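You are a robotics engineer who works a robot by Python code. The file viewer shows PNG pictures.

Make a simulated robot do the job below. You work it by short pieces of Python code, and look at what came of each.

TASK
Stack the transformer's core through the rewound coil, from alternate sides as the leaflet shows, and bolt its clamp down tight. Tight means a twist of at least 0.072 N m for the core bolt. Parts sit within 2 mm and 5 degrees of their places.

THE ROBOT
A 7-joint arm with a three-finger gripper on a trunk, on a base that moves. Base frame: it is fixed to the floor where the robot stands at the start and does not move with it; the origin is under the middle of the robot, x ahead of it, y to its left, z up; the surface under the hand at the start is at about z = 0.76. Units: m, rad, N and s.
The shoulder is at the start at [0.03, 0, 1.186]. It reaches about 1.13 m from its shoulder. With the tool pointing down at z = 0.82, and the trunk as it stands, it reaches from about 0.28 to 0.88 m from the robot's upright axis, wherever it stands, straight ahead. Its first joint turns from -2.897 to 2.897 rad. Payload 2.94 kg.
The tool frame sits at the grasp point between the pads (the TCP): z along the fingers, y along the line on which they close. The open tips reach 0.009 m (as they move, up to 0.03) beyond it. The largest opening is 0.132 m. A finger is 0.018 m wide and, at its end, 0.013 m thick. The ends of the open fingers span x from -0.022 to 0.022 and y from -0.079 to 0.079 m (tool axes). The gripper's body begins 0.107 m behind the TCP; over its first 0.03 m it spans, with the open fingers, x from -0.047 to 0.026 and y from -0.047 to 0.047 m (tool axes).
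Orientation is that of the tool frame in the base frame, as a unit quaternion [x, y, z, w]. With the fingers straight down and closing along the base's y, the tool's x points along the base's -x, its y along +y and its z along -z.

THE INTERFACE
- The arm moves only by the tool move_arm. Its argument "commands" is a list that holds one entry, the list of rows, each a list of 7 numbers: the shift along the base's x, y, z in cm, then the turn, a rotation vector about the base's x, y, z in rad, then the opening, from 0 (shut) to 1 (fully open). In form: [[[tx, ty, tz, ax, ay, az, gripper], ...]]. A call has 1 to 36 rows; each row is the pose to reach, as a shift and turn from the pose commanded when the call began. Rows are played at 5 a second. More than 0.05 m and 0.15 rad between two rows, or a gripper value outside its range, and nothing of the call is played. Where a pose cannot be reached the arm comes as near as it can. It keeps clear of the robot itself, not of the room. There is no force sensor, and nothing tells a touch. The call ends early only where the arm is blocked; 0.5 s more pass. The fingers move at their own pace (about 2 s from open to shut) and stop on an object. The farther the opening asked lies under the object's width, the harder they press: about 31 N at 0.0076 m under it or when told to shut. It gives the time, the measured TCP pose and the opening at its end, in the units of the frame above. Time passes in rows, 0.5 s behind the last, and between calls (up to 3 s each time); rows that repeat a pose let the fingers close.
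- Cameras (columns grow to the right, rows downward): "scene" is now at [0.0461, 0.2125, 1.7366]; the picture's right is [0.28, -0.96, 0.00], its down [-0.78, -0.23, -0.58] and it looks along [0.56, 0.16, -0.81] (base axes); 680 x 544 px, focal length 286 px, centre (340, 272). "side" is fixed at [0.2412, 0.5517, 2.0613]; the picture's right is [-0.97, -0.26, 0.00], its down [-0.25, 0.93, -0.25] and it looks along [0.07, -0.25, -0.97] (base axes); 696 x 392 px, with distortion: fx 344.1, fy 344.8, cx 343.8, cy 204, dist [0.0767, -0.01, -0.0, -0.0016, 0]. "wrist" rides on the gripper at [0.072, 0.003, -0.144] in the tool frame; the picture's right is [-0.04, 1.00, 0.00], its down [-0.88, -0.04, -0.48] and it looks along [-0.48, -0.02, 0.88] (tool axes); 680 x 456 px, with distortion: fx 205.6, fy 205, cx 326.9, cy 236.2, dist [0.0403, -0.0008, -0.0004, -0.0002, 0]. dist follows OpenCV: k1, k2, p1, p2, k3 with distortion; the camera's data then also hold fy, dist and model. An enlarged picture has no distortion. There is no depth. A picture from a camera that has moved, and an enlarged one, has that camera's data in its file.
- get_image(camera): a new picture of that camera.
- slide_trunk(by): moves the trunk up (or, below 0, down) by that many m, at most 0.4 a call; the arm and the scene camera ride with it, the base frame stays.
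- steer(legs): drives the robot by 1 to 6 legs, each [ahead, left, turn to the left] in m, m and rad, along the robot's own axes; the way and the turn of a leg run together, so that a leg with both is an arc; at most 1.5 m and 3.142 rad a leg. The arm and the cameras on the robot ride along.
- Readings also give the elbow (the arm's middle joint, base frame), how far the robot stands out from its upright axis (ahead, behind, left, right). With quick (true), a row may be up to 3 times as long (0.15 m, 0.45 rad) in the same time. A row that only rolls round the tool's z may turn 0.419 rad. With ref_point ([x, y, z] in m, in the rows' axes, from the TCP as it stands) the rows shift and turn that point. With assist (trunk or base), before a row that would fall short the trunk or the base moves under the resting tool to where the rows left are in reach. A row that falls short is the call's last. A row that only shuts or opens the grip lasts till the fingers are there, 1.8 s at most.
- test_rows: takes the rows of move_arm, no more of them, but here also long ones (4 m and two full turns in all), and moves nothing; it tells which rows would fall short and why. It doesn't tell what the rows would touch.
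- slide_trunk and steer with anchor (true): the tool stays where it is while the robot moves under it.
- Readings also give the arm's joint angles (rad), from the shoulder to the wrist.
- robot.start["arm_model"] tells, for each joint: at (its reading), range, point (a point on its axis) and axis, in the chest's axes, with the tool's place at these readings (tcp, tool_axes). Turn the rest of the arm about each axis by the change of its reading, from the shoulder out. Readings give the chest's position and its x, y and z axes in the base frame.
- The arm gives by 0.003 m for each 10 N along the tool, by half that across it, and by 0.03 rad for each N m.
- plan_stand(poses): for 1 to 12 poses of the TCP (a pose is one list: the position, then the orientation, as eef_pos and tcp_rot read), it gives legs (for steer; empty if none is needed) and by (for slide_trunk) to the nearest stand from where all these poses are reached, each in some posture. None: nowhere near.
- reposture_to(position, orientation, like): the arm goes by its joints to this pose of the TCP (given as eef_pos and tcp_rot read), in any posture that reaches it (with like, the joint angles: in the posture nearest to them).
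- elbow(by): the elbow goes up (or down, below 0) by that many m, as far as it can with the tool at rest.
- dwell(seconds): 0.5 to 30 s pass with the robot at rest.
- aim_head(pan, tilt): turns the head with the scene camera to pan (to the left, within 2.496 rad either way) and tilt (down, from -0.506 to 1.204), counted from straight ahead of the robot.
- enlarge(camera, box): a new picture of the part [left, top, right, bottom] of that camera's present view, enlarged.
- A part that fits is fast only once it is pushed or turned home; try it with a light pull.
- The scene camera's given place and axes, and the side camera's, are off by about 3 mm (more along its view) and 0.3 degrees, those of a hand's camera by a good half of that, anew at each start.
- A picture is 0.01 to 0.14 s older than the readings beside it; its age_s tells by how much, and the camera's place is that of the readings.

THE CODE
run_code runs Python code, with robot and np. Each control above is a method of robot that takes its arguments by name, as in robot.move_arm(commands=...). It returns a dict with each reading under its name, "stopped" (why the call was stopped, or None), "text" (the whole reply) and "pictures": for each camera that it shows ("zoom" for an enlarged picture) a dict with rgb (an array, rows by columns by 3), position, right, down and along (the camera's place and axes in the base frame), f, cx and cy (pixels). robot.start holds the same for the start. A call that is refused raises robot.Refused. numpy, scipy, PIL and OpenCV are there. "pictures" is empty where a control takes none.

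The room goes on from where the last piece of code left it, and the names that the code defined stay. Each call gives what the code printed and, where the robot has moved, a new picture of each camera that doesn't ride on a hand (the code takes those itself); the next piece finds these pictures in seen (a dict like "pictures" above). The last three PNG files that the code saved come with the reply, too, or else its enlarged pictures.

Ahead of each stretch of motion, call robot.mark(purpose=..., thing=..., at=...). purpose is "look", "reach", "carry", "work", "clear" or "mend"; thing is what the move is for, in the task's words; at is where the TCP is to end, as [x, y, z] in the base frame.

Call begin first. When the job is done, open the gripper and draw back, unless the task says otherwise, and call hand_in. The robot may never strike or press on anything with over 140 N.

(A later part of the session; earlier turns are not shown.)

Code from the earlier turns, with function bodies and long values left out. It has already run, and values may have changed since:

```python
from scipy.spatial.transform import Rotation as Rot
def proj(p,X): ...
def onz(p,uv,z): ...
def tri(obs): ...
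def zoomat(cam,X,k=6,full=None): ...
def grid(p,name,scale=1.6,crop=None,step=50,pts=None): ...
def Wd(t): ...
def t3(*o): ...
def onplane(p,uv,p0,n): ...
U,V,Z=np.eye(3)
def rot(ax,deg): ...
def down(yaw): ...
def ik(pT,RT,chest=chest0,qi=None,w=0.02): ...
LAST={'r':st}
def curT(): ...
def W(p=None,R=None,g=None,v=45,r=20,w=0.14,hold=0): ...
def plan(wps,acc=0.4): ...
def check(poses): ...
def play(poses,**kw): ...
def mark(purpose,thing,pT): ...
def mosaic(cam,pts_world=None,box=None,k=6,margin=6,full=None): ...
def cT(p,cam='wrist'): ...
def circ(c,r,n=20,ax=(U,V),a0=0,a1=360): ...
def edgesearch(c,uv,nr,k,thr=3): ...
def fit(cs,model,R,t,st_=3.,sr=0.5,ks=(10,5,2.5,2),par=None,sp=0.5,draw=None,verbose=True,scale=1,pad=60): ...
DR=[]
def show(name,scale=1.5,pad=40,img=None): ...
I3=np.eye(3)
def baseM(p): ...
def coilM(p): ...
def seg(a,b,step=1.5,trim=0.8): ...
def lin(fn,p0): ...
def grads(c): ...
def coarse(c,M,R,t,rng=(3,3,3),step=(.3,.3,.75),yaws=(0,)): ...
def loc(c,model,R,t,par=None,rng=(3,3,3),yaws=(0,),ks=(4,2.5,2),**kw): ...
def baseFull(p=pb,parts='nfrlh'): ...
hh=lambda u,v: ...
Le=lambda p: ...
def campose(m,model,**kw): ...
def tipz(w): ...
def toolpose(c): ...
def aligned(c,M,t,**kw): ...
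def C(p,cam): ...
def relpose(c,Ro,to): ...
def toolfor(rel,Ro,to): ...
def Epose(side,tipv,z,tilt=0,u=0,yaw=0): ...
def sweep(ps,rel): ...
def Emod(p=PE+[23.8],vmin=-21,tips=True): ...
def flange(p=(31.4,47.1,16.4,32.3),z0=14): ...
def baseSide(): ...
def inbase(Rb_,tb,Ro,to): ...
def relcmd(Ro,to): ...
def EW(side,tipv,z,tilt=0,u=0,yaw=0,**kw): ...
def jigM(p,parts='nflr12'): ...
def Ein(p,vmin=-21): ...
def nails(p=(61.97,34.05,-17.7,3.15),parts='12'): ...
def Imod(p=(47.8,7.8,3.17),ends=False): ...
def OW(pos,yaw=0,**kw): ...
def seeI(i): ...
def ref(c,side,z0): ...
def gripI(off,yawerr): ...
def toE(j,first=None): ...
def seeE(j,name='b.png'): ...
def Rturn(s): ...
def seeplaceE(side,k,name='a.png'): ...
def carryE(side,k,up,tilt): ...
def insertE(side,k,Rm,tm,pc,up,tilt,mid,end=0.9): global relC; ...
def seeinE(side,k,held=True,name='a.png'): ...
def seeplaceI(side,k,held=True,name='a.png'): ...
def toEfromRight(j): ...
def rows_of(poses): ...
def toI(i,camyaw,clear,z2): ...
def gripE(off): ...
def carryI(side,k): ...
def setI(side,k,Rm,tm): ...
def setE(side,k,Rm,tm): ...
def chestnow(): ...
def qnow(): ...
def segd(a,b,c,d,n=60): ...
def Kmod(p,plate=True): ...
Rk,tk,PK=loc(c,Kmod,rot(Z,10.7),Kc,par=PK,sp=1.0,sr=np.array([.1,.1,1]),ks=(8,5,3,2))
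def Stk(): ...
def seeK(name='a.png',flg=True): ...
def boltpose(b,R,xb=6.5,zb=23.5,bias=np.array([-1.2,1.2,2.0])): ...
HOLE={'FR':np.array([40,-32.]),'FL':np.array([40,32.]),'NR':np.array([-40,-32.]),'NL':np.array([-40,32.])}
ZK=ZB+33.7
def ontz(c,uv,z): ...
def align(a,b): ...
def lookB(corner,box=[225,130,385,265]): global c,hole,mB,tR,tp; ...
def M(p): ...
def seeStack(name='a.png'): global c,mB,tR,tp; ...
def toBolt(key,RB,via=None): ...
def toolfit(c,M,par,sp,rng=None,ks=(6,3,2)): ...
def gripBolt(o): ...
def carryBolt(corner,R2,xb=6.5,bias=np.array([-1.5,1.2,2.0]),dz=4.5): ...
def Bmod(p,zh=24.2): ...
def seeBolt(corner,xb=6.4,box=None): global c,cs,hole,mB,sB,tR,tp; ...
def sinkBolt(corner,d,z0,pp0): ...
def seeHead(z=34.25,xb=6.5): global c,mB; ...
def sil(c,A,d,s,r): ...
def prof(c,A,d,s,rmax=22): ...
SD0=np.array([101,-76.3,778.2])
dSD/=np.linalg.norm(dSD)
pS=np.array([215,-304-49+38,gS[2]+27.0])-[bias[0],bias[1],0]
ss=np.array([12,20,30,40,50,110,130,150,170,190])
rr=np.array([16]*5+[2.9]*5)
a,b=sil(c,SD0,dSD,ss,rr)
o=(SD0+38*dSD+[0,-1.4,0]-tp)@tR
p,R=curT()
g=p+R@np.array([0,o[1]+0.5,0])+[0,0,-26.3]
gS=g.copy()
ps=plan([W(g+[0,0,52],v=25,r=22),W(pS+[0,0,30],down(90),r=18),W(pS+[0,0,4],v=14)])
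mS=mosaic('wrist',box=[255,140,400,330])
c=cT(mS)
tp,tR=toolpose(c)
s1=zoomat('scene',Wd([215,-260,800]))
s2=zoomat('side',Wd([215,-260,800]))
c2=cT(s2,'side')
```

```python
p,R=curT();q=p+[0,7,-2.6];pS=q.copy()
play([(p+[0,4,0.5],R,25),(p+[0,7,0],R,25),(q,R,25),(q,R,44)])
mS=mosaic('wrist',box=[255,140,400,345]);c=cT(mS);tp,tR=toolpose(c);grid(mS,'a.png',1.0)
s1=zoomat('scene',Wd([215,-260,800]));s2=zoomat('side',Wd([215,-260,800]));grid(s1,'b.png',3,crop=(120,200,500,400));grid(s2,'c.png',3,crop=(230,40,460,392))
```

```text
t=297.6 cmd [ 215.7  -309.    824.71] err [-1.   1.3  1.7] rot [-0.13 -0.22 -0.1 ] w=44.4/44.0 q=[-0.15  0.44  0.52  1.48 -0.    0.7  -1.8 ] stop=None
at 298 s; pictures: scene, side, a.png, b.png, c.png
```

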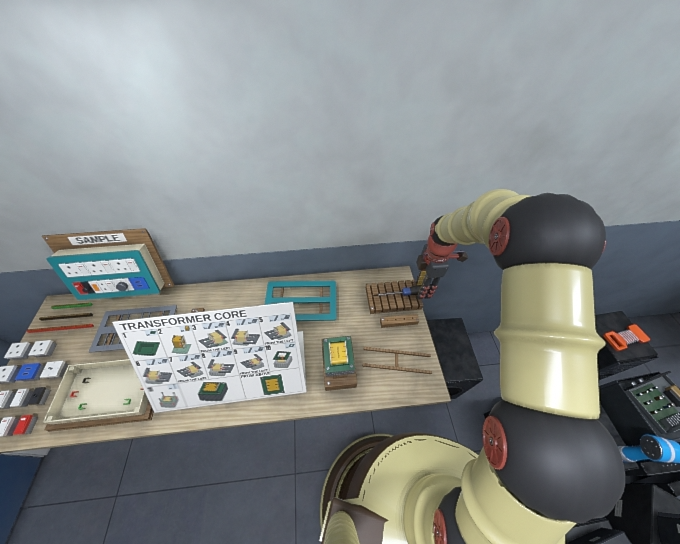

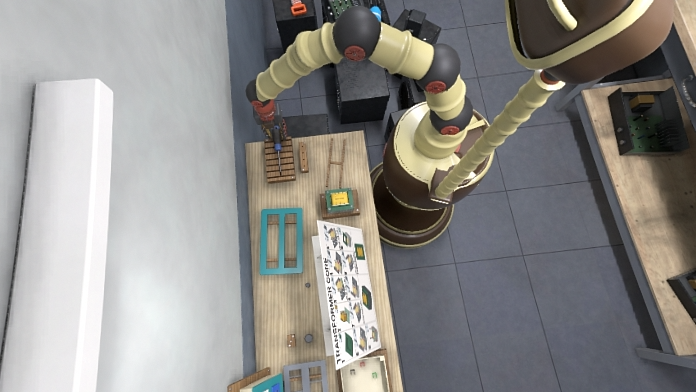

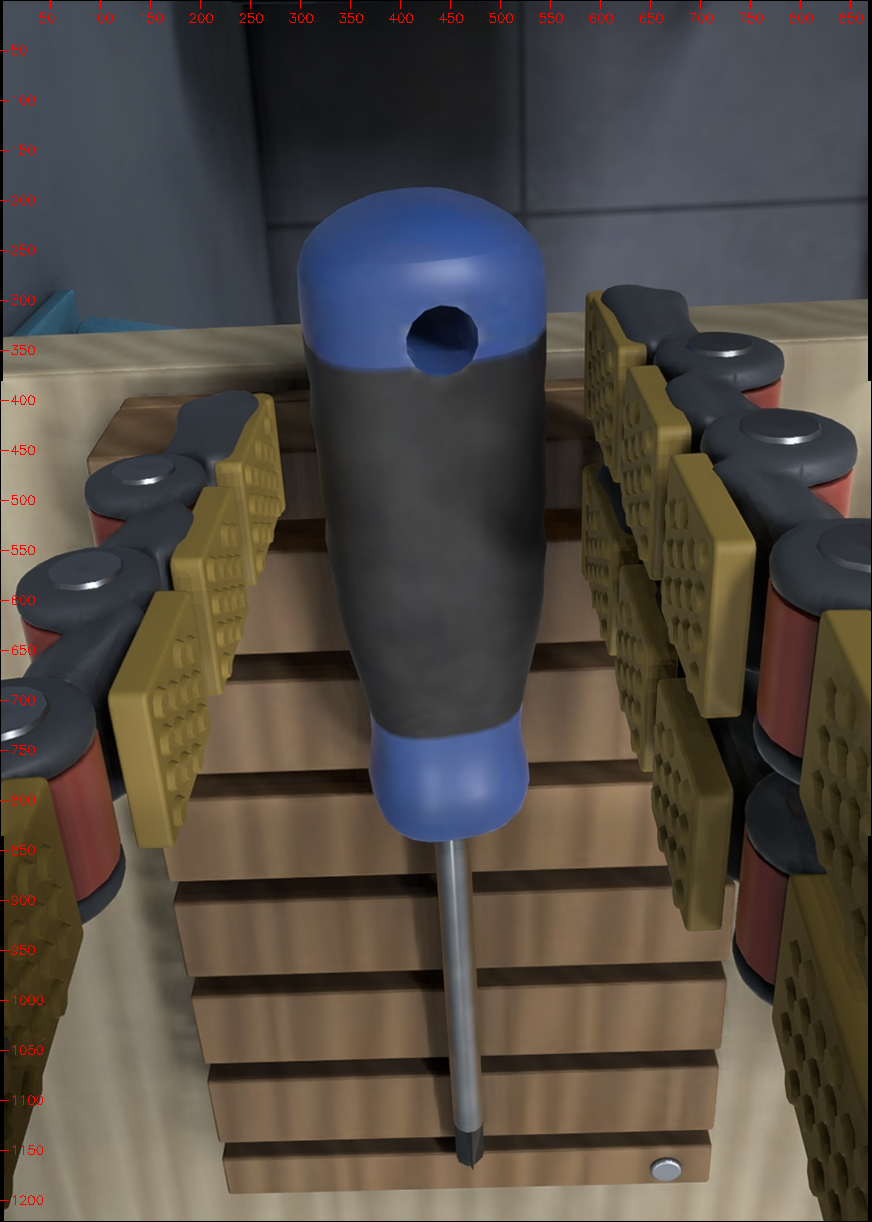

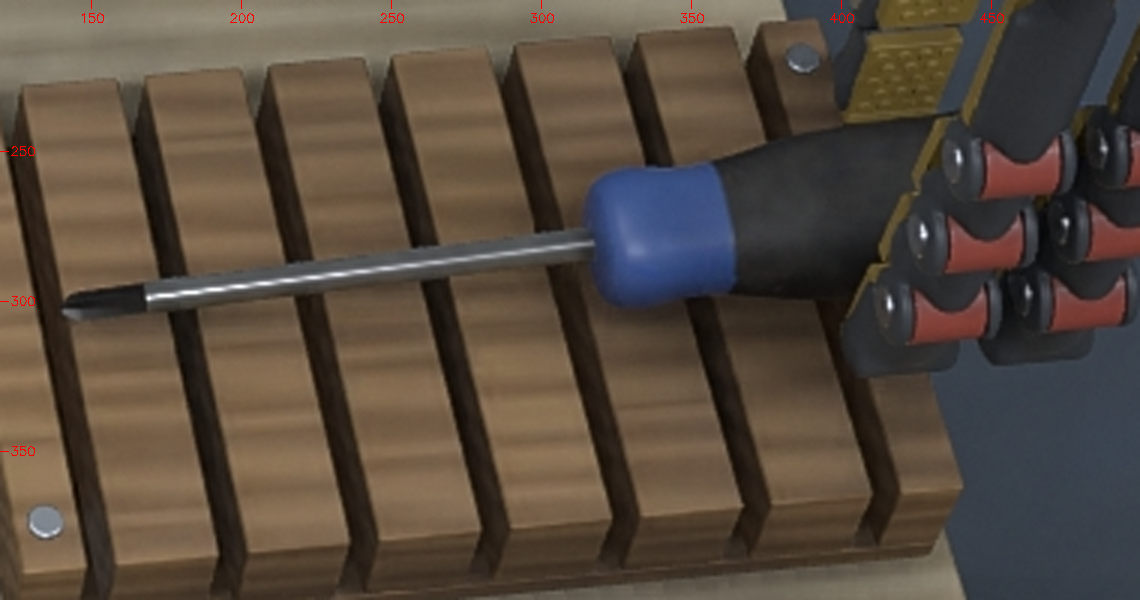

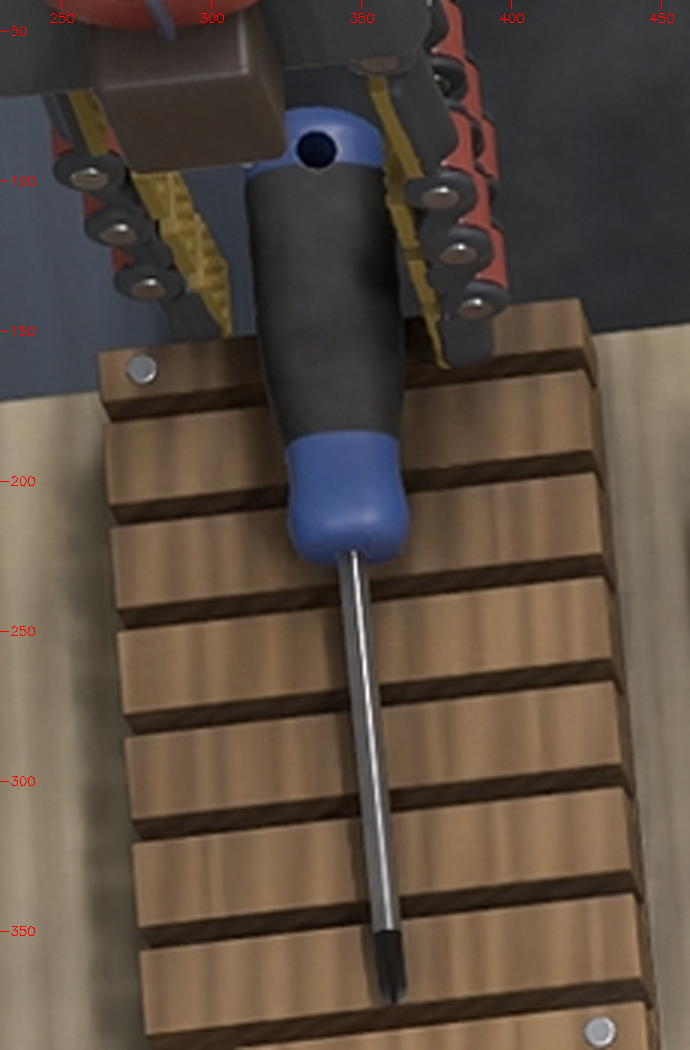

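```python
c1=cT(s1,'scene');c2=cT(s2,'side')
H_,r1=tri([(c2,(335,89.5)),(c,(441,340))]);Tp,r2=tri([(c2,(361,374)),(c,(472,1167))]);Tp2,r3=tri([(c2,(361,374)),(c1,(140,303.5))])
print(H_,r1,Tp,r2,Tp2,r3,'tcp',tp,curT()[0])
# wrist-only check of the rack frame
print('rack nail',tri([(c2,(429.5,383)),(c,(666,1169))]),'rack end',onz(c,(88,460),787.3))
print('butt centre',onz(c,(422,290),804.5),'collar',onz(c,(448,790),799.5),'shaft',onz(c,(467.5,1100),794))
```

```text
[ 212.9912 -330.8543  818.9663] [0.9919 0.9919] [ 214.4489 -140.5794  793.8905] [0.6787 0.6787] [ 213.971  -141.1336  791.964 ] [0.1913 0.1913] tcp [ 215.8505 -307.722   826.4776] [ 215.7    -309.      824.7146]
rack nail (array([ 171.713 , -130.881 ,  788.5655]), array([0.7862, 0.7862])) rack end [ 270.4456 -303.7173  787.3   ]
butt centre [ 216.3404 -333.0367  804.5   ] collar [ 216.2193 -246.0207  799.5   ] shaft [ 215.4235 -161.6922  794.    ]
at 298 s; pictures: none, as the robot has not moved
```

```python
p,R=curT();slope=3.35;Rax_=rot(Z,0.3)@rot(U,90-slope)@down(90);aS=p+[0.5,-30,-22.6];mark('reach','screwdriver',aS)
f=lambda s:Rot.from_rotvec(Rot.from_matrix(Rax_@R.T).as_rotvec()*s).as_matrix()@R
ps=plan([W(p+(aS-p)*.5+[0,-1.5,1],f(.5),48,r=40),W(aS,Rax_,46,v=20)])
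t=check(ps)['text'];assert t.startswith('every'),t
play(ps)
mS=mosaic('wrist',box=[265,170,390,290]);c=cT(mS);tp,tR=toolpose(c);grid(mS,'a.png',1.3)
s1=zoomat('scene',Wd([215,-260,800]));s2=zoomat('side',Wd([215,-260,800]));grid(s1,'b.png',3,crop=(120,180,560,400));grid(s2,'c.png',3,crop=(230,40,460,392))
```

```text
t=301.4 cmd [ 216.2  -339.    802.11] err [-0.9  1.1 -0.5] rot [-0.21  0.35 -0.04] w=46.2/46.0 q=[ 0.25  1.25  0.34  0.85  1.01  1.92 -2.56] stop=None
at 301 s; pictures: scene, side, a.png, b.png, c.png
```

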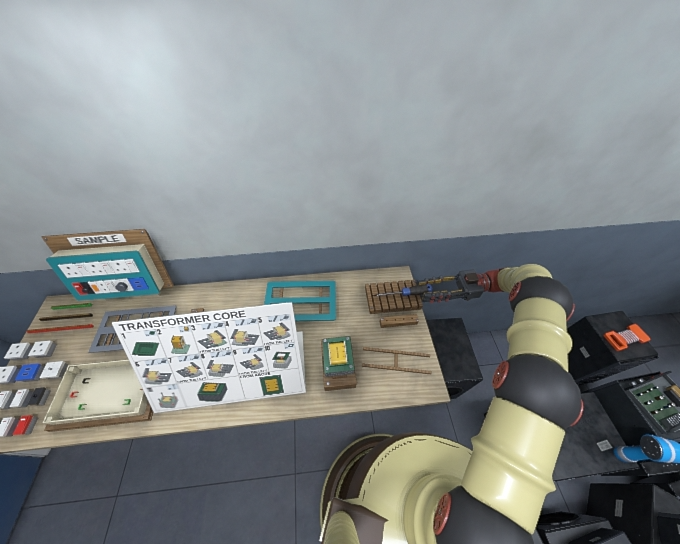

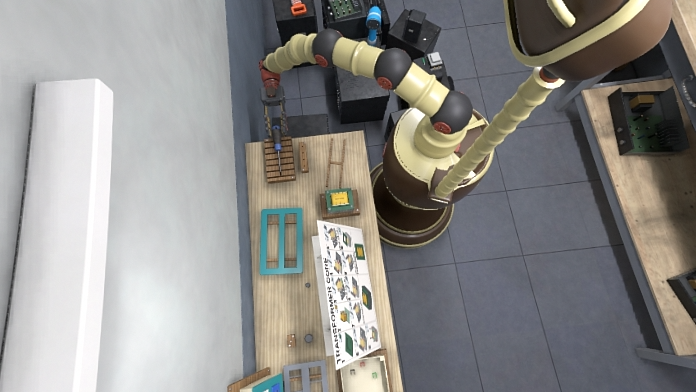

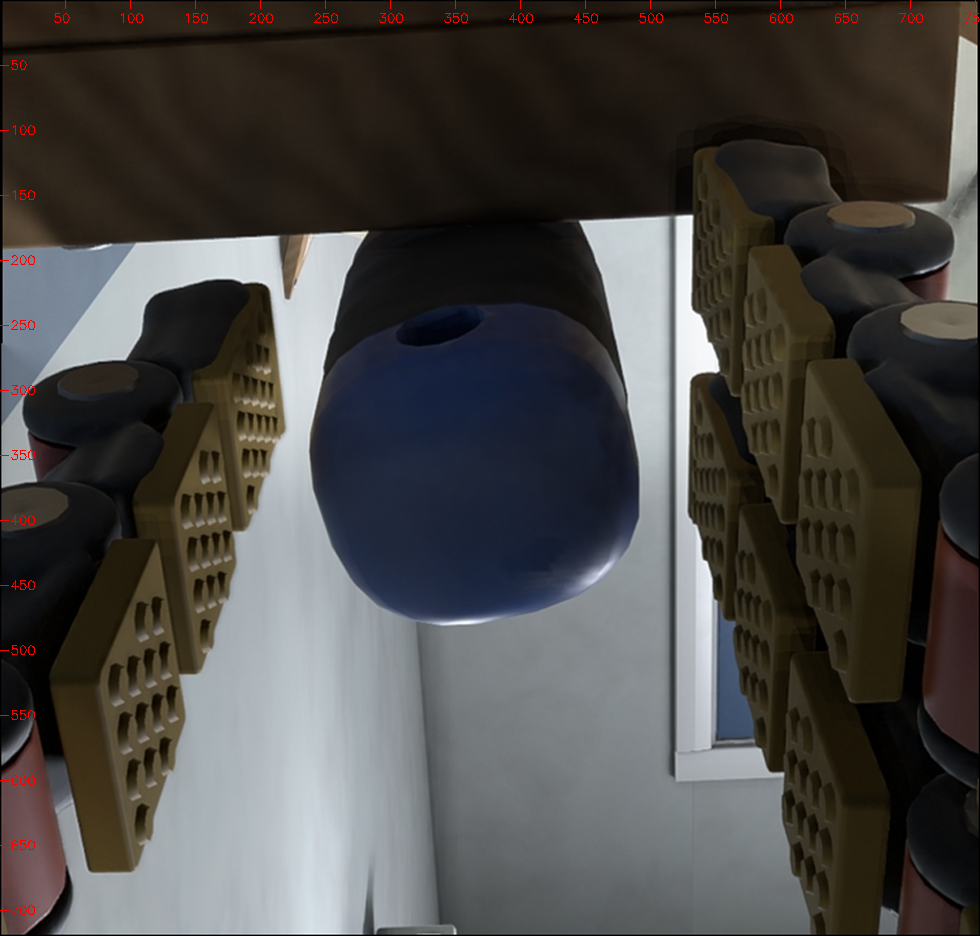

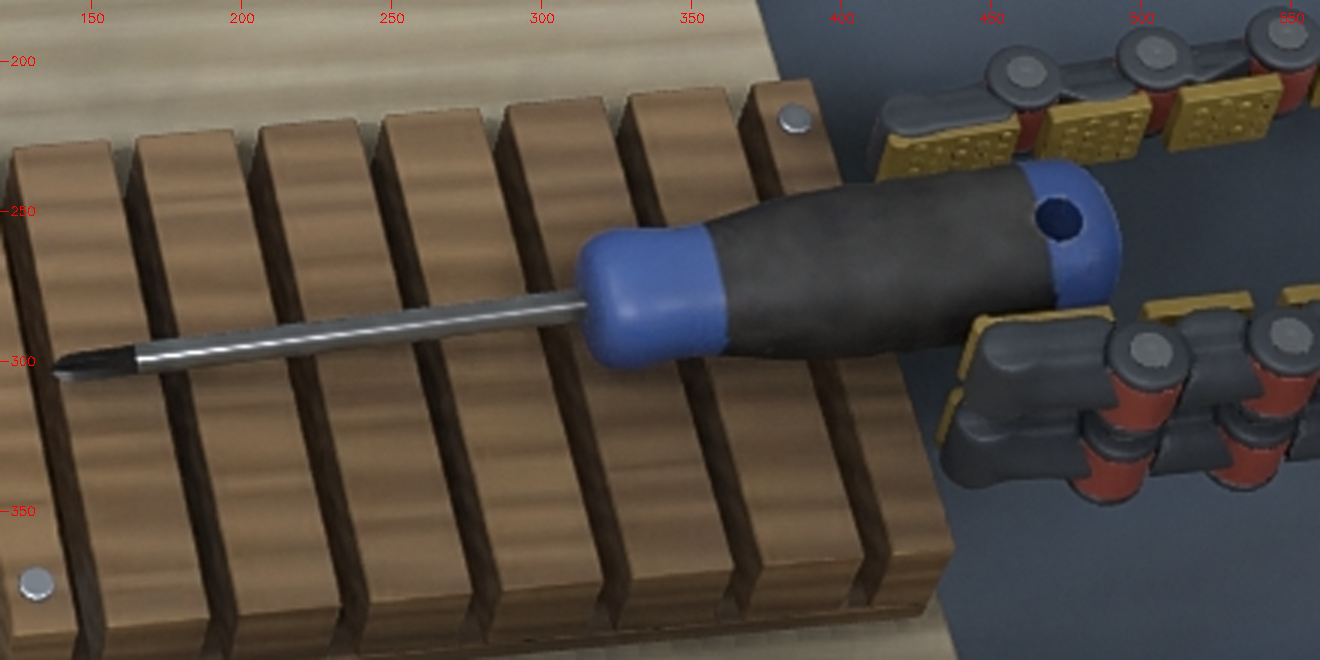

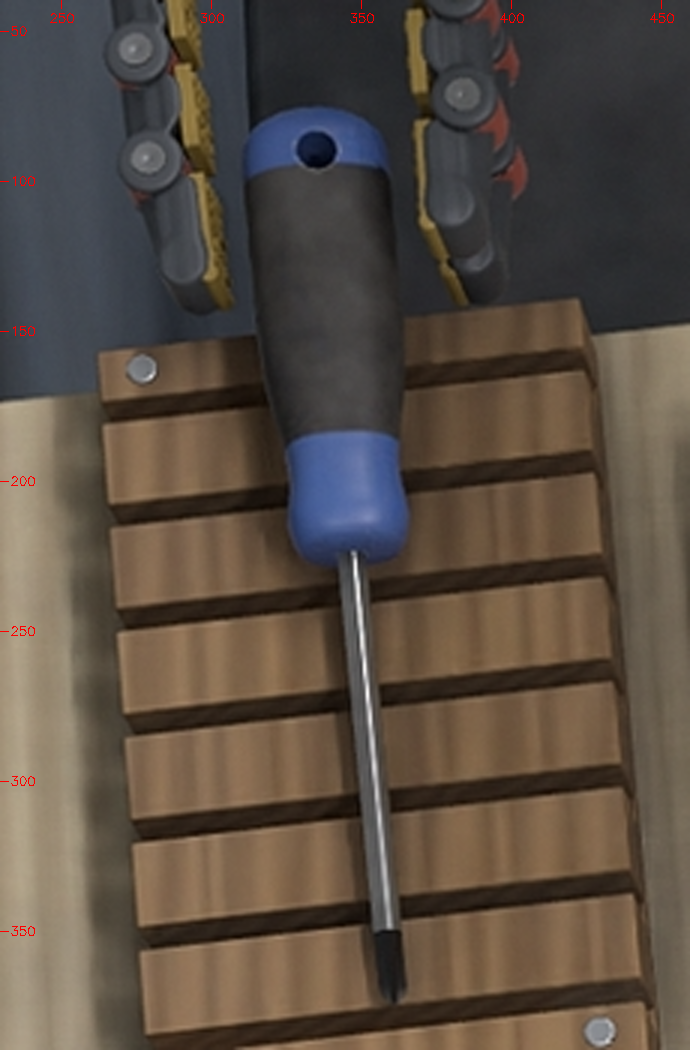

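```python
mS=mosaic('wrist',box=[235,145,410,270]);c=cT(mS);tp,tR=toolpose(c);DR.clear()
M=np.vstack([seg((-53.7,0,0),(-18,0,0)),seg((15,0,0),(22,0,0)),seg((46,0,0),(53.7,0,0)),seg((-53.7,0,0),(-53.7,0,-27),1),seg((53.7,0,0),(53.7,0,-27),1),seg((-53.7,0,-27.3),(53.7,0,-27.3),2)])
M[:,0]*=-1;M[:,3]*=-1
Rr,tt,_=loc(c,M,I3,[215,-304,787.3],sr=.1,rng=(3,3,3),ks=(5,3,2));show('a.png',1.1)
print('rack top edge centre in tool',(tt-tp)@tR,'tcp',tp,'tcp-rack',tp-tt)
grid(mS,'b.png',1.1)
```

```text
fit t [ 216.18 -303.77  786.5 ] rot [ 0.06  0.06 -0.02] par [] inl 129/137 med 0.12
rack top edge centre in tool [13.1719 -1.8907 34.0264] tcp [ 214.6112 -336.9486  801.729 ] tcp-rack [ -1.5658 -33.1751  15.2262]
at 301 s; pictures: a.png, b.png
```

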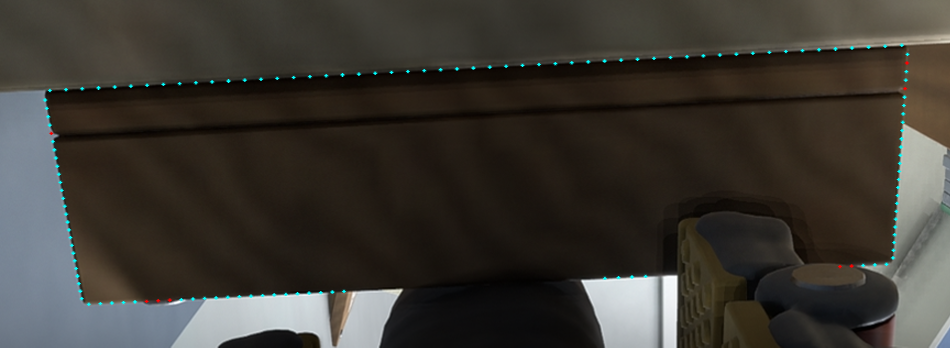

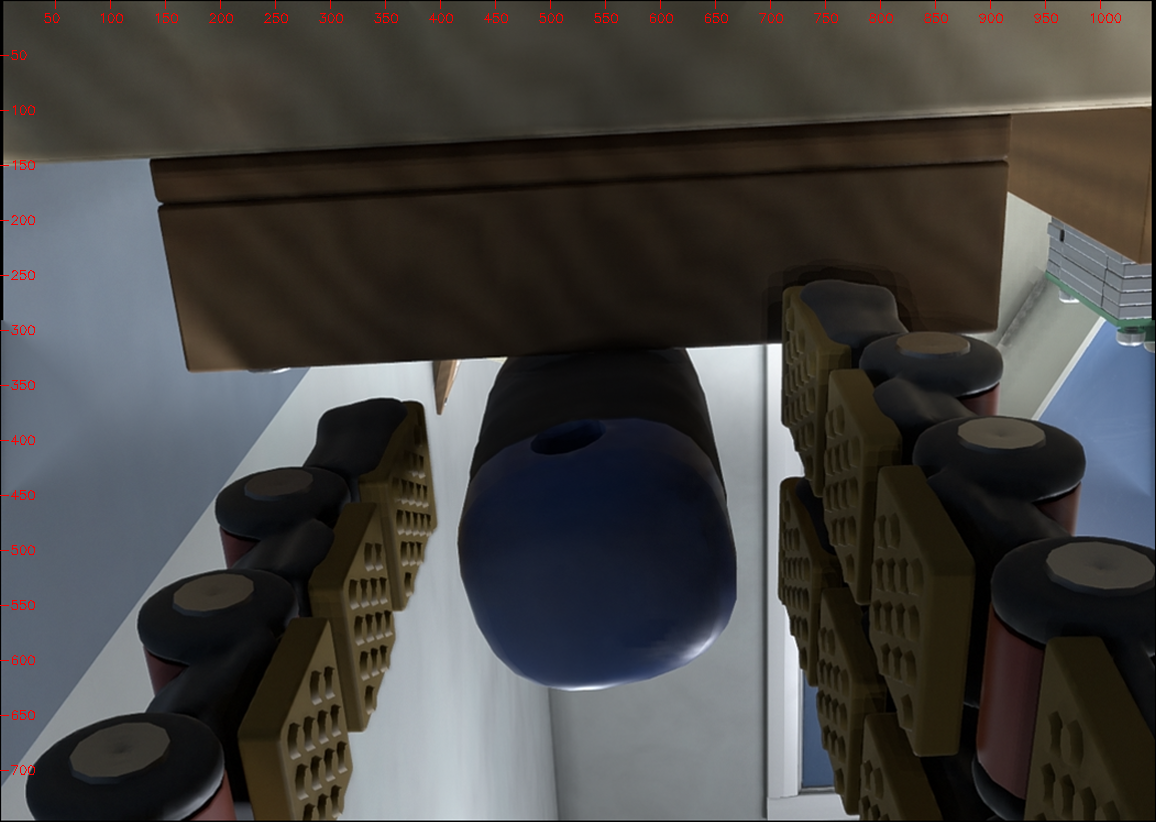

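```python
hb=onplane(c,(517,398),tt+[0,-27.2-1.9,0],V);print('lower hole vs rack edge',hb-tt,'in tool',(hb-tp)@tR)
print('centre',ontz(c,(542.5,515),3),'width',np.linalg.norm(ontz(c,(416,495),2)-ontz(c,(669,530),2)))
print(Rot.from_matrix(tR@Rax_.T).as_rotvec(degrees=True))
```

```text
lower hole vs rack edge [  2.2479 -29.1      2.2248] in tool [12.7022 -3.9375  4.8304]
centre [-2.9077 -1.4651  3.    ] width 32.92674770057887
[-0.1318  0.4337  0.0656]
at 301 s; pictures: none, as the robot has not moved
```

```python
p,R=curT();q=p+R@np.array([-2.0,-0.75,1.8]);aS=q.copy()
play([(q,R,42),(q,R,38)])
def seeAx():
    global mS,c,tp,tR
    mS=mosaic('wrist',box=[235,145,410,270]);c=cT(mS);tp,tR=toolpose(c);DR.clear()
    Rr,tt,_=loc(c,M,I3,[215,-304,787.3],sr=.1,rng=(3,3,3),ks=(5,3,2));print('rack top edge centre in tool',(tt-tp)@tR);grid(mS,'a.png',1.1);return tt
tt=seeAx()
```

```text
t=302.1 cmd [ 216.94 -337.08  804.01] err [-1.3  3.1  0.2] rot [-0.18  0.47  0.07] w=38.4/38.0 q=[ 0.25  1.24  0.34  0.86  1.02  1.91 -2.56] stop=None
 fit t [ 215.84 -306.05  787.78] rot [ 0.07  0.05 -0.04] par [] inl 129/137 med 0.15
rack top edge centre in tool [15.5511 -0.5891 31.6586]
at 302 s; pictures: scene, side, a.png
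```

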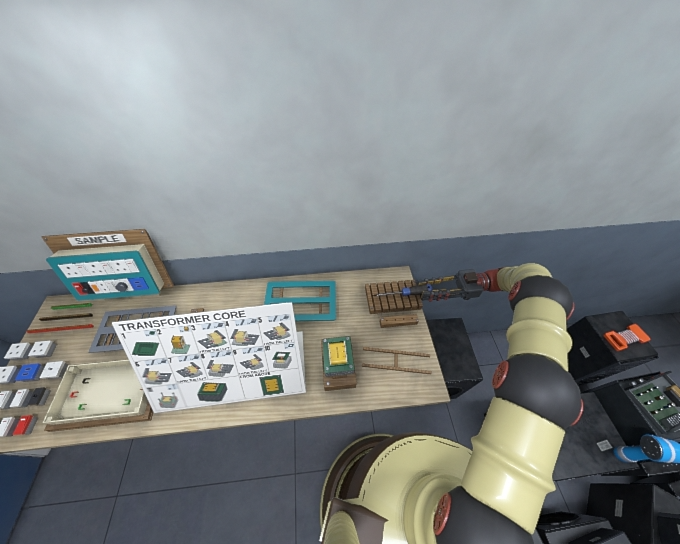

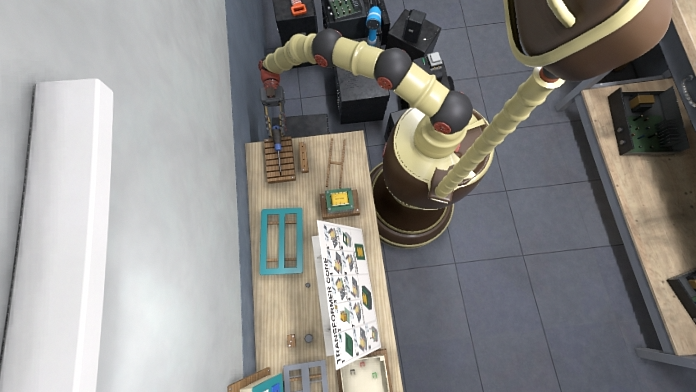

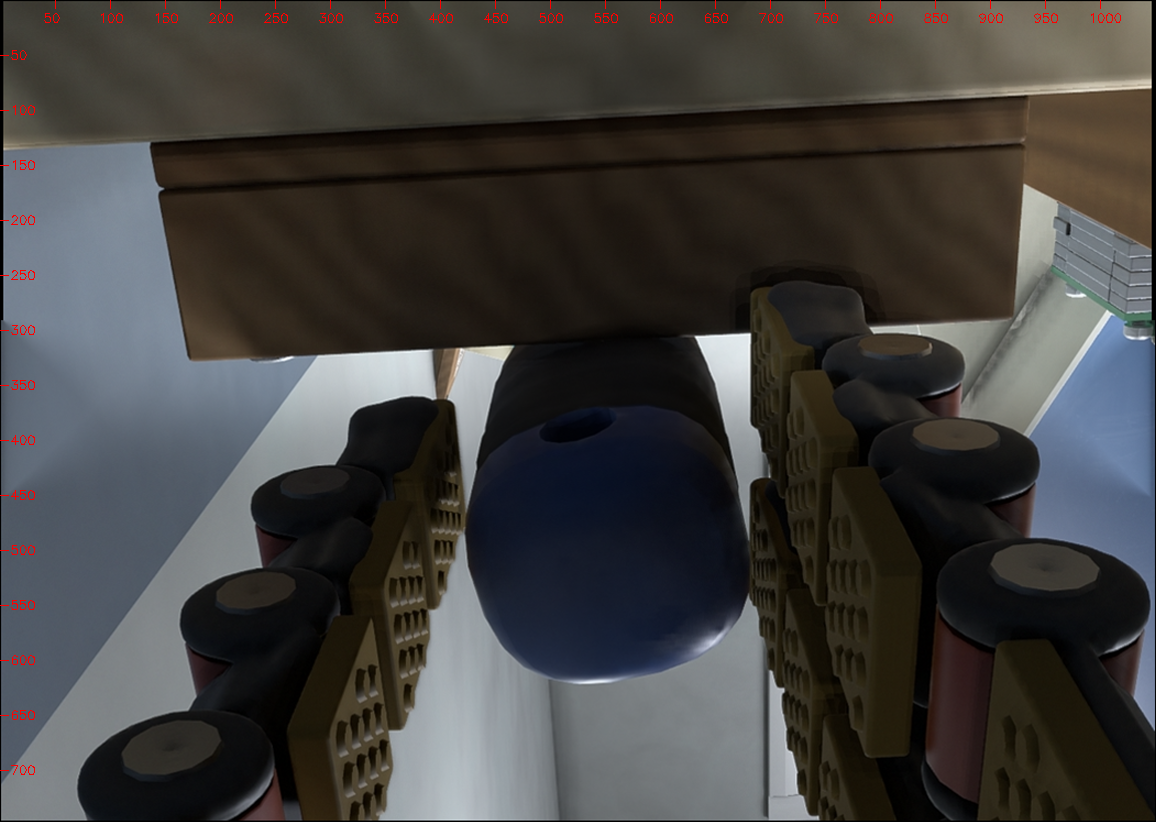

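```python
p,R=curT();play([(p,R,24)]);tt=seeAx()
s1=zoomat('scene',Wd([215,-260,800]));s2=zoomat('side',Wd([215,-260,800]));grid(s1,'b.png',3,crop=(120,180,560,400));grid(s2,'c.png',3,crop=(230,40,460,392))
```

```text
t=303.6 cmd [ 216.94 -337.08  804.01] err [-0.4  1.5  2. ] rot [-0.15 -0.01  0.06] w=32.3/24.0 q=[ 0.25  1.24  0.34  0.86  1.01  1.91 -2.57] stop=None
 fit t [ 215.95 -304.25  789.05] rot [ 0.08 -0.05 -0.06] par [] inl 124/137 med 0.14
rack top edge centre in tool [15.8972 -0.2956 32.369 ]
at 304 s; pictures: scene, side, a.png, b.png, c.png
```

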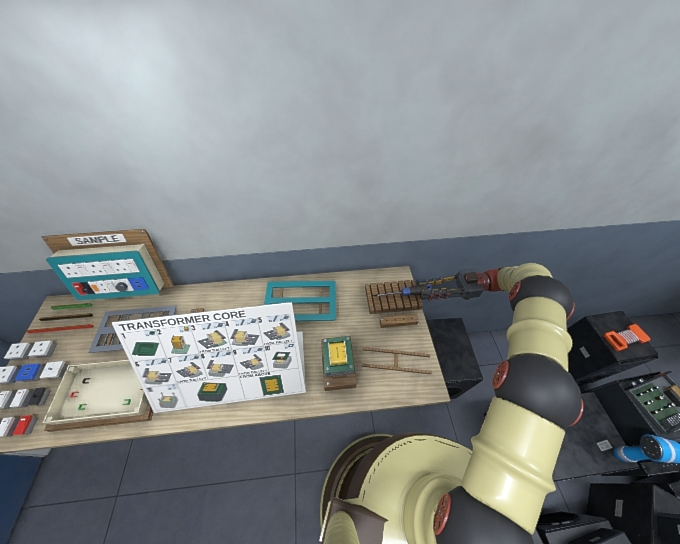

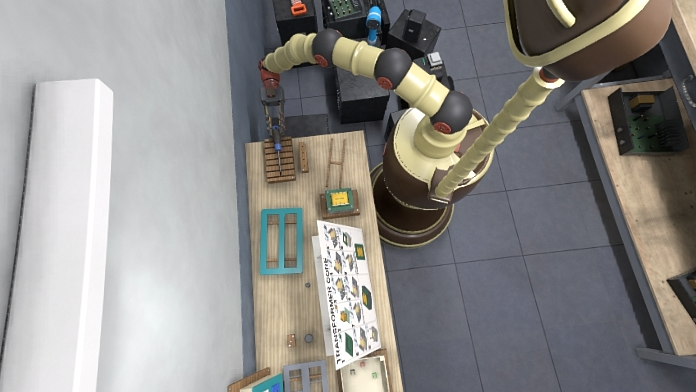

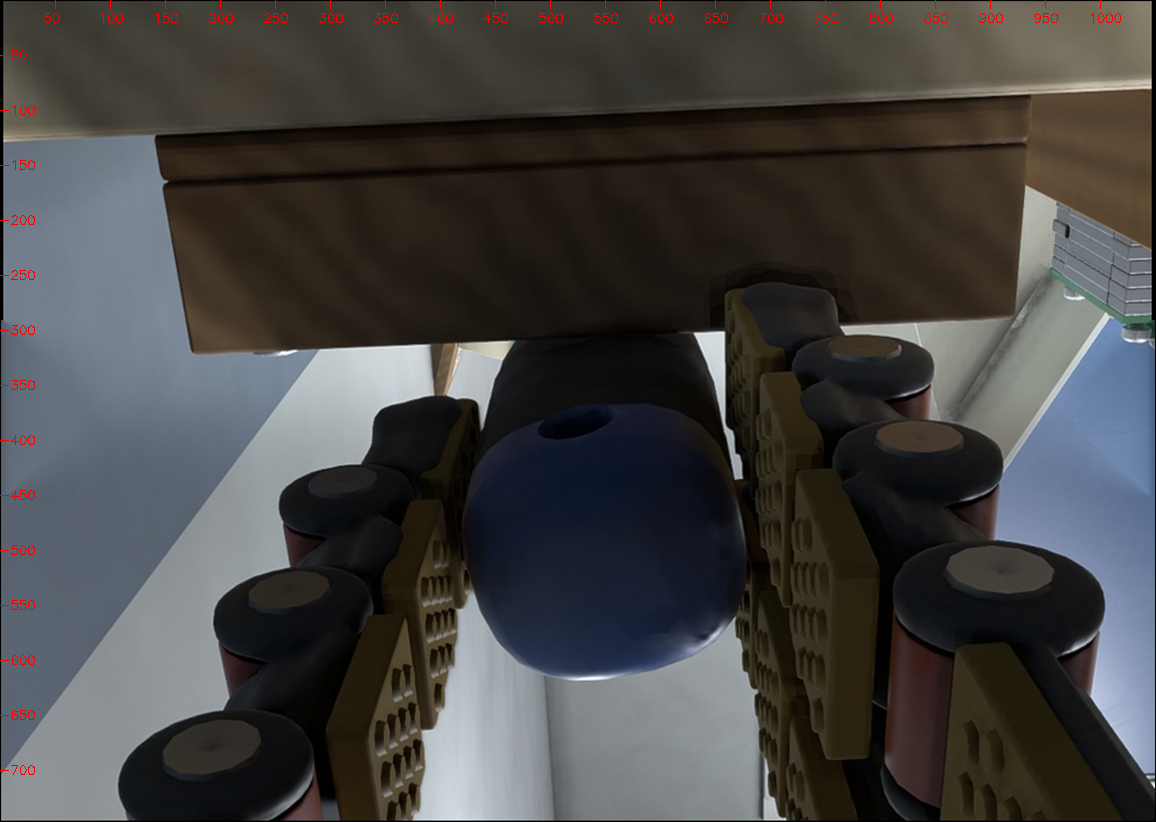

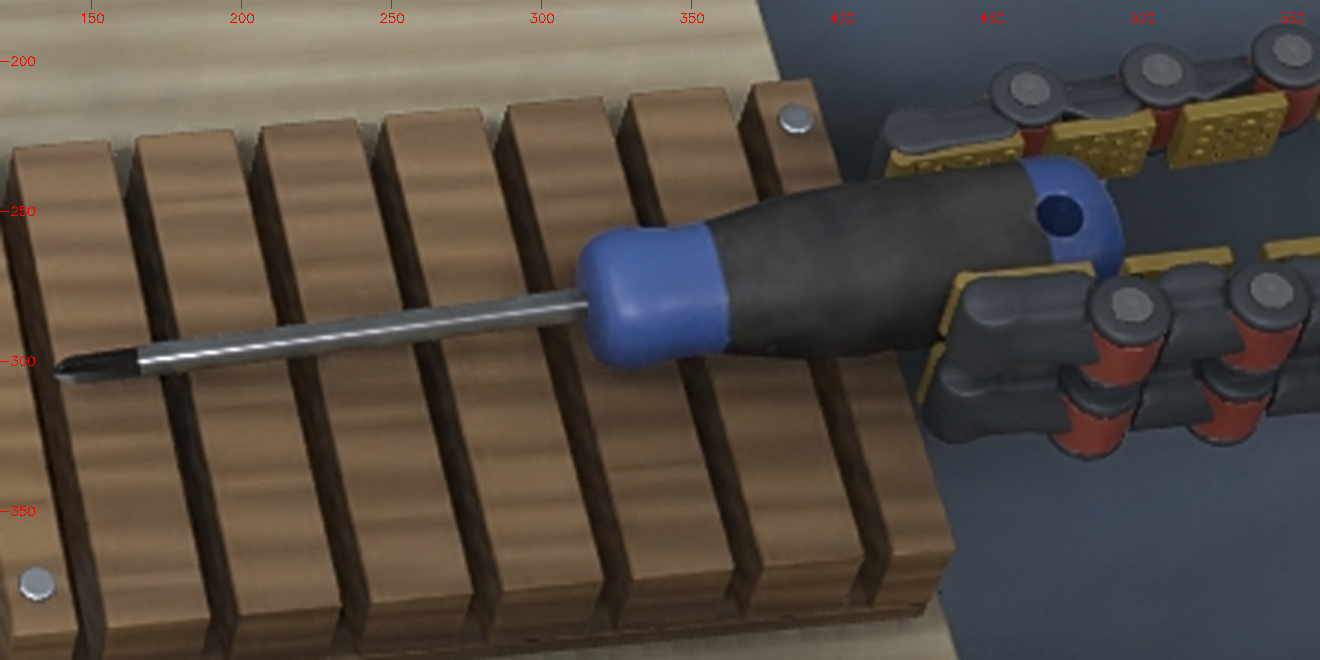

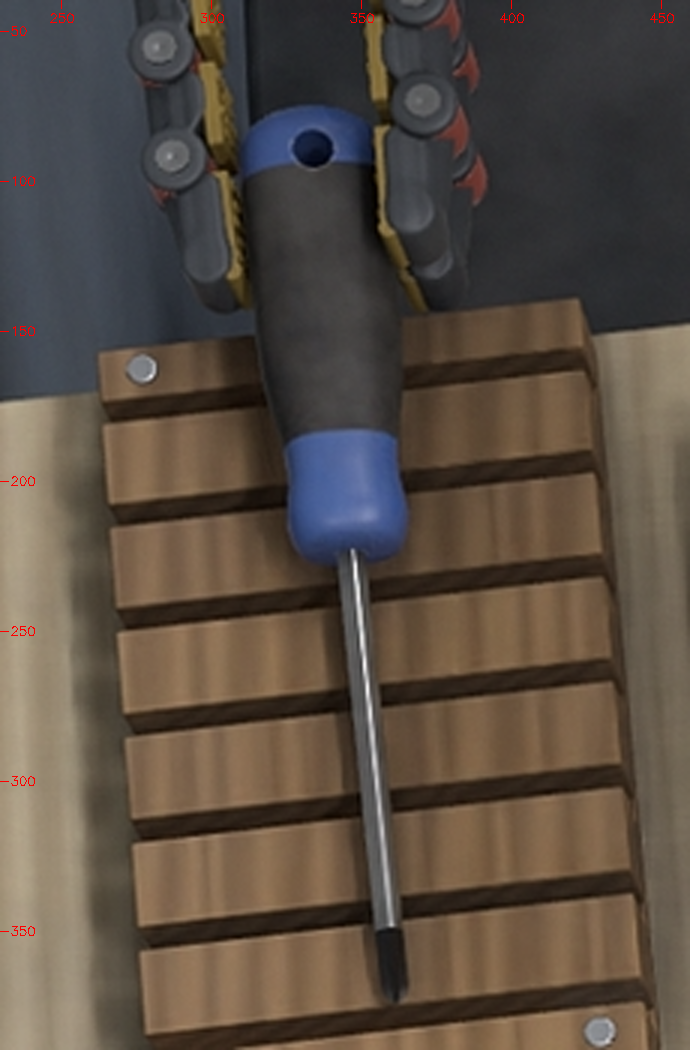

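```python
TIP=np.array([0,-0.5,195.]);ZH=864.3
p,R=curT();R1=down(170);hp=np.array([*HOLE['FR'],ZH+9])-R1@TIP-[-1,1,1.5];mark('carry','screwdriver',hp)
f=lambda s:Rot.from_rotvec(Rot.from_matrix(R1@R.T).as_rotvec()*s).as_matrix()@R
t0=p+R@TIP;t1=hp+R1@TIP
tw=[(t0+[0,0,45],0.04),(t0+(t1-t0)*[.25,.2,0]+[0,0,85],0.35),(t0+(t1-t0)*[.6,.55,0]+[0,0,112],0.7),(t1+[4,-3,26],0.98)]
ps=plan([W(t_-f(s)@TIP,f(s),r=45,v=42) for t_,s in tw]+[W(hp,R1,v=16)])
t=check(ps)['text'];print(len(ps),t);qi=qnow()
for p_,R_,_ in ps[::2]:
    qi,e1,_=ik(p_,R_,chestnow(),qi);print((p_+R_@TIP).round(0),qi.round(2),round(e1,1))
```

```text
19 every row is in reach
[ 216. -142.  800.] [ 0.24  1.26  0.33  0.84  1.02  1.92 -2.55] 0.0
[ 207. -136.  841.] [ 0.21  1.11  0.33  0.91  0.94  1.91 -2.6 ] 0.0
[ 186. -124.  861.] [ 0.14  0.93  0.34  0.98  0.81  1.85 -2.7 ] 0.0
[ 167. -116.  876.] [ 0.06  0.75  0.35  1.06  0.67  1.76 -2.79] 0.0
[ 140. -101.  884.] [-0.03  0.54  0.38  1.21  0.55  1.63 -2.87] 0.0
[119. -88. 896.] [-0.15  0.33  0.4   1.35  0.43  1.5  -2.91] 0.0
[ 93. -72. 900.] [-0.3   0.12  0.43  1.51  0.31  1.34 -2.89] 0.0
[ 61. -50. 896.] [-0.51 -0.09  0.45  1.69  0.15  1.18 -2.8 ] 0.0
[ 45. -37. 891.] [-0.66 -0.18  0.47  1.77  0.04  1.1  -2.69] 0.0
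[ 41. -33. 872.] [-0.7  -0.2   0.5   1.81  0.    1.04 -2.65] 0.0
at 304 s; pictures: scene, side
```

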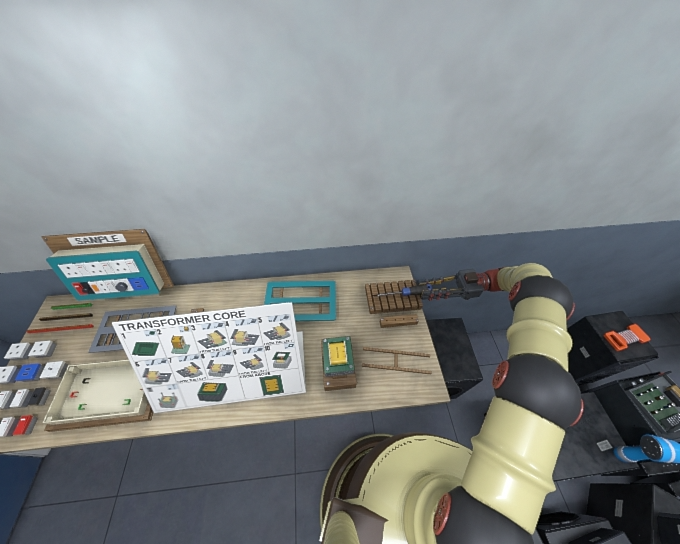

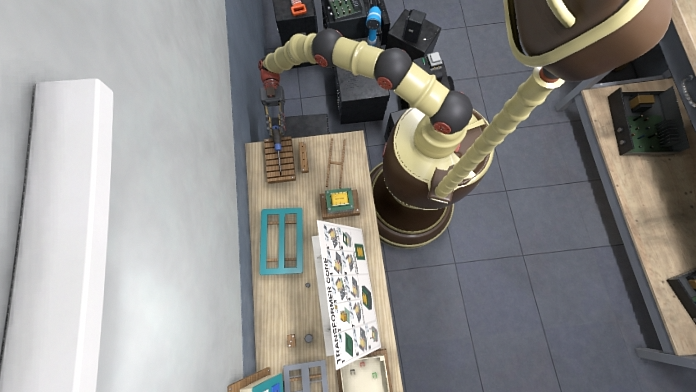

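```python
tw[0]=(t0+[0,-3,45],0.04)
psUp=plan([W(t_-f(s)@TIP,f(s),r=45,v=42) for t_,s in tw]+[W(hp,R1,v=16)]);play(psUp)
mT=mosaic('wrist',box=[270,125,385,240]);c=cT(mT);tp,tR=toolpose(c);grid(mT,'a.png',1.6)
s1=zoomat('scene',Wd([40,-32,870]));s2=zoomat('side',Wd([40,-32,870]));grid(s1,'b.png',4,crop=(240,170,440,340));grid(s2,'c.png',4,crop=(260,110,440,280))
```

```text
t=308.0 cmd [  40.91  -33.49 1066.8 ] err [0.6 2.4 1.6] rot [ 0.32  0.27 -0.19] w=32.3/24.0 q=[-0.7  -0.21  0.5   1.8   0.    1.04 -2.66] stop=None
at 308 s; pictures: scene, side, a.png, b.png, c.png
```

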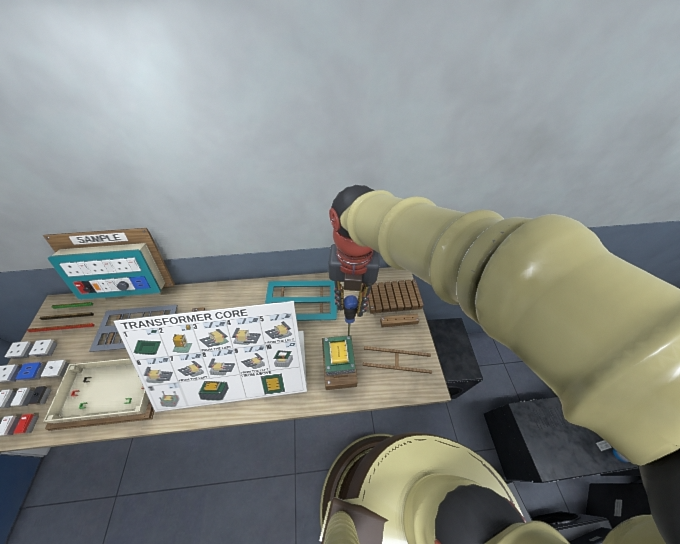

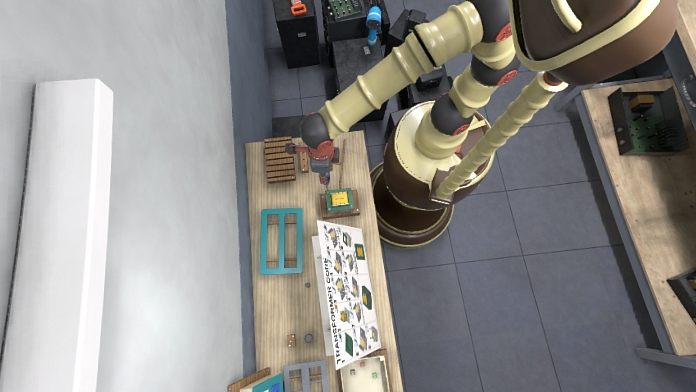

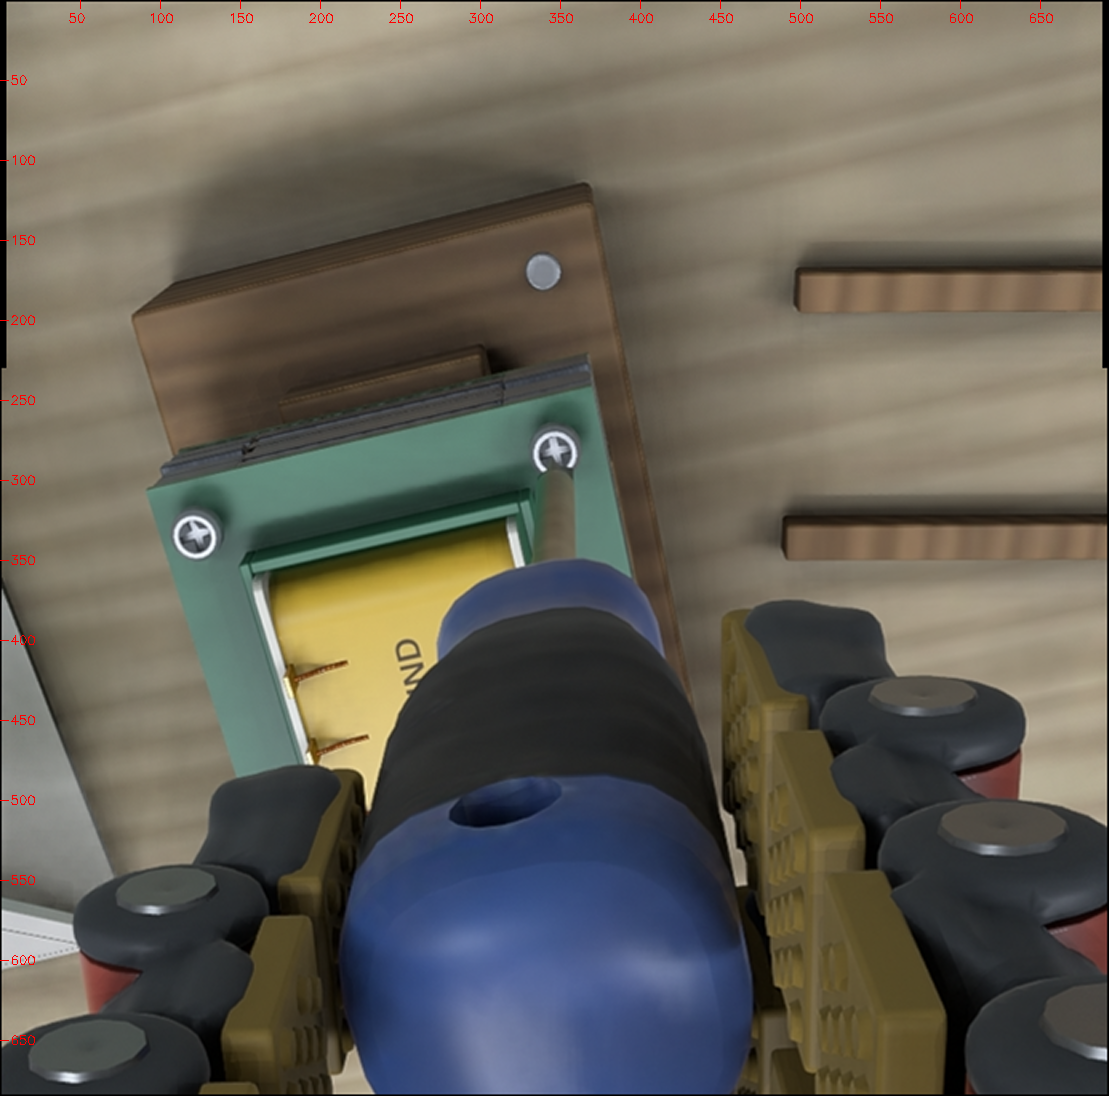

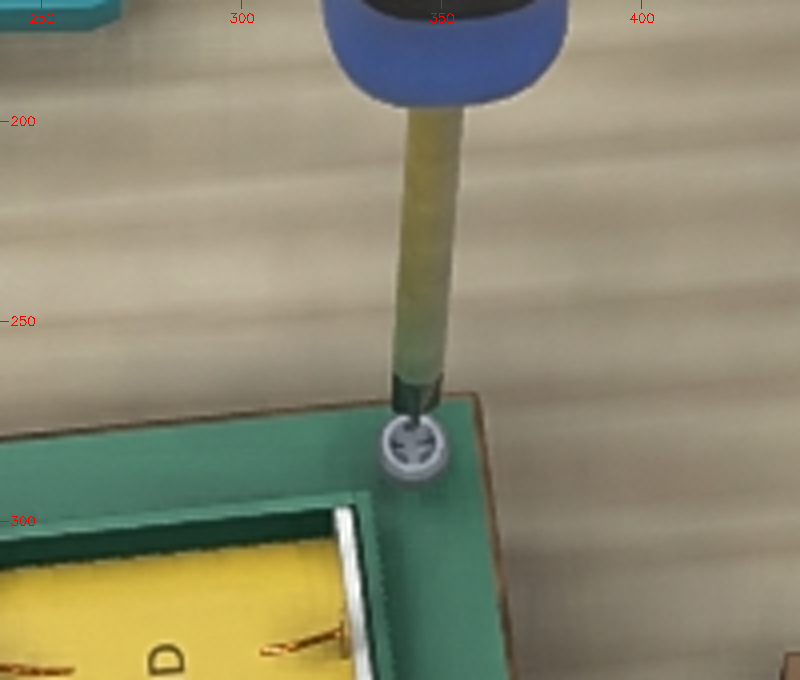

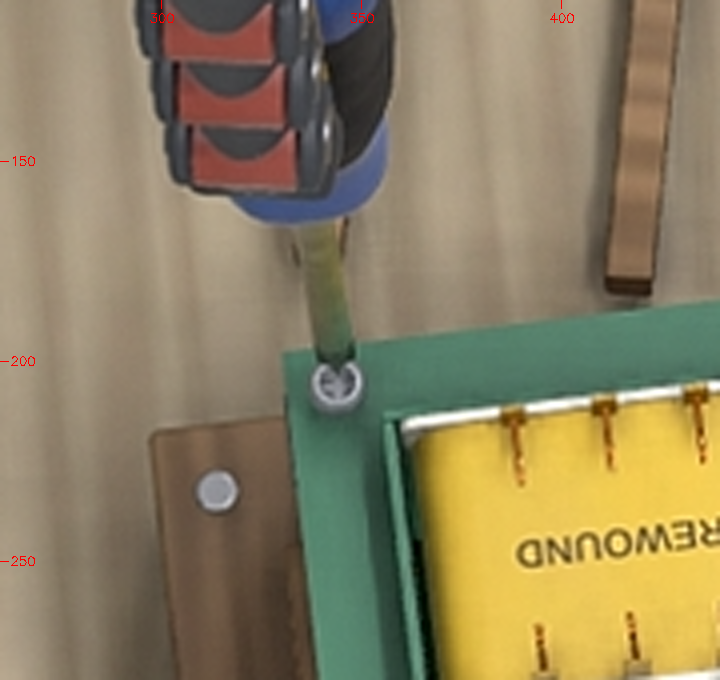

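```python
DR.clear()
def Kvis(c):
    M=Kmod(PK);tp,tR=toolpose(c);X=M[:,:3]+[0,0,ZK];o=(c['position']-tp)@tR;d=(X-c['position'])@tR;d/=d[:,2:3]
    hid=np.zeros(len(M),bool)
    for z,rx,ry in((0,24,38),(28,24,38),(50,18,18),(90,14,14),(130,4,4),(160,4,4),(185,4,4)):
        a=o+d*(z-o[2]);hid|=(a[:,0]<rx)&(np.abs(a[:,1])<ry)&(a[:,0]>-rx-25*(z<60))
    return M[~hid]
Rk,tk,_=loc(c,Kvis(c),I3,[0,0,ZK],sr=np.array([.1,.1,.3]),rng=(3,3,4));show('b.png',1.5)
hc=onz(c,(346.6,282.4),tk[2]+7.4);print('head vs hole',hc-tk-Rk@[40,-32,0],'in tool',(hc-tp)@tR)
print('shaft',ontz(c,(347.3,310),180),ontz(c,(346.3,346),140))
grid(mT,'a.png',9,crop=(300,250,400,360),step=10);grid(s1,'c.png',14,crop=(315,245,375,300),step=10)
```

```text
fit t [ -0.2    0.46 858.96] rot [-0.   -0.    0.14] par [] inl 167/196 med 0.12
head vs hole [0.0131 0.4259 7.3982] in tool [  1.4405   0.6588 203.1819]
shaft [ -0.8066   0.6997 180.    ] [  0.0139   0.4138 140.    ]
at 308 s; pictures: b.png, a.png, c.png
```

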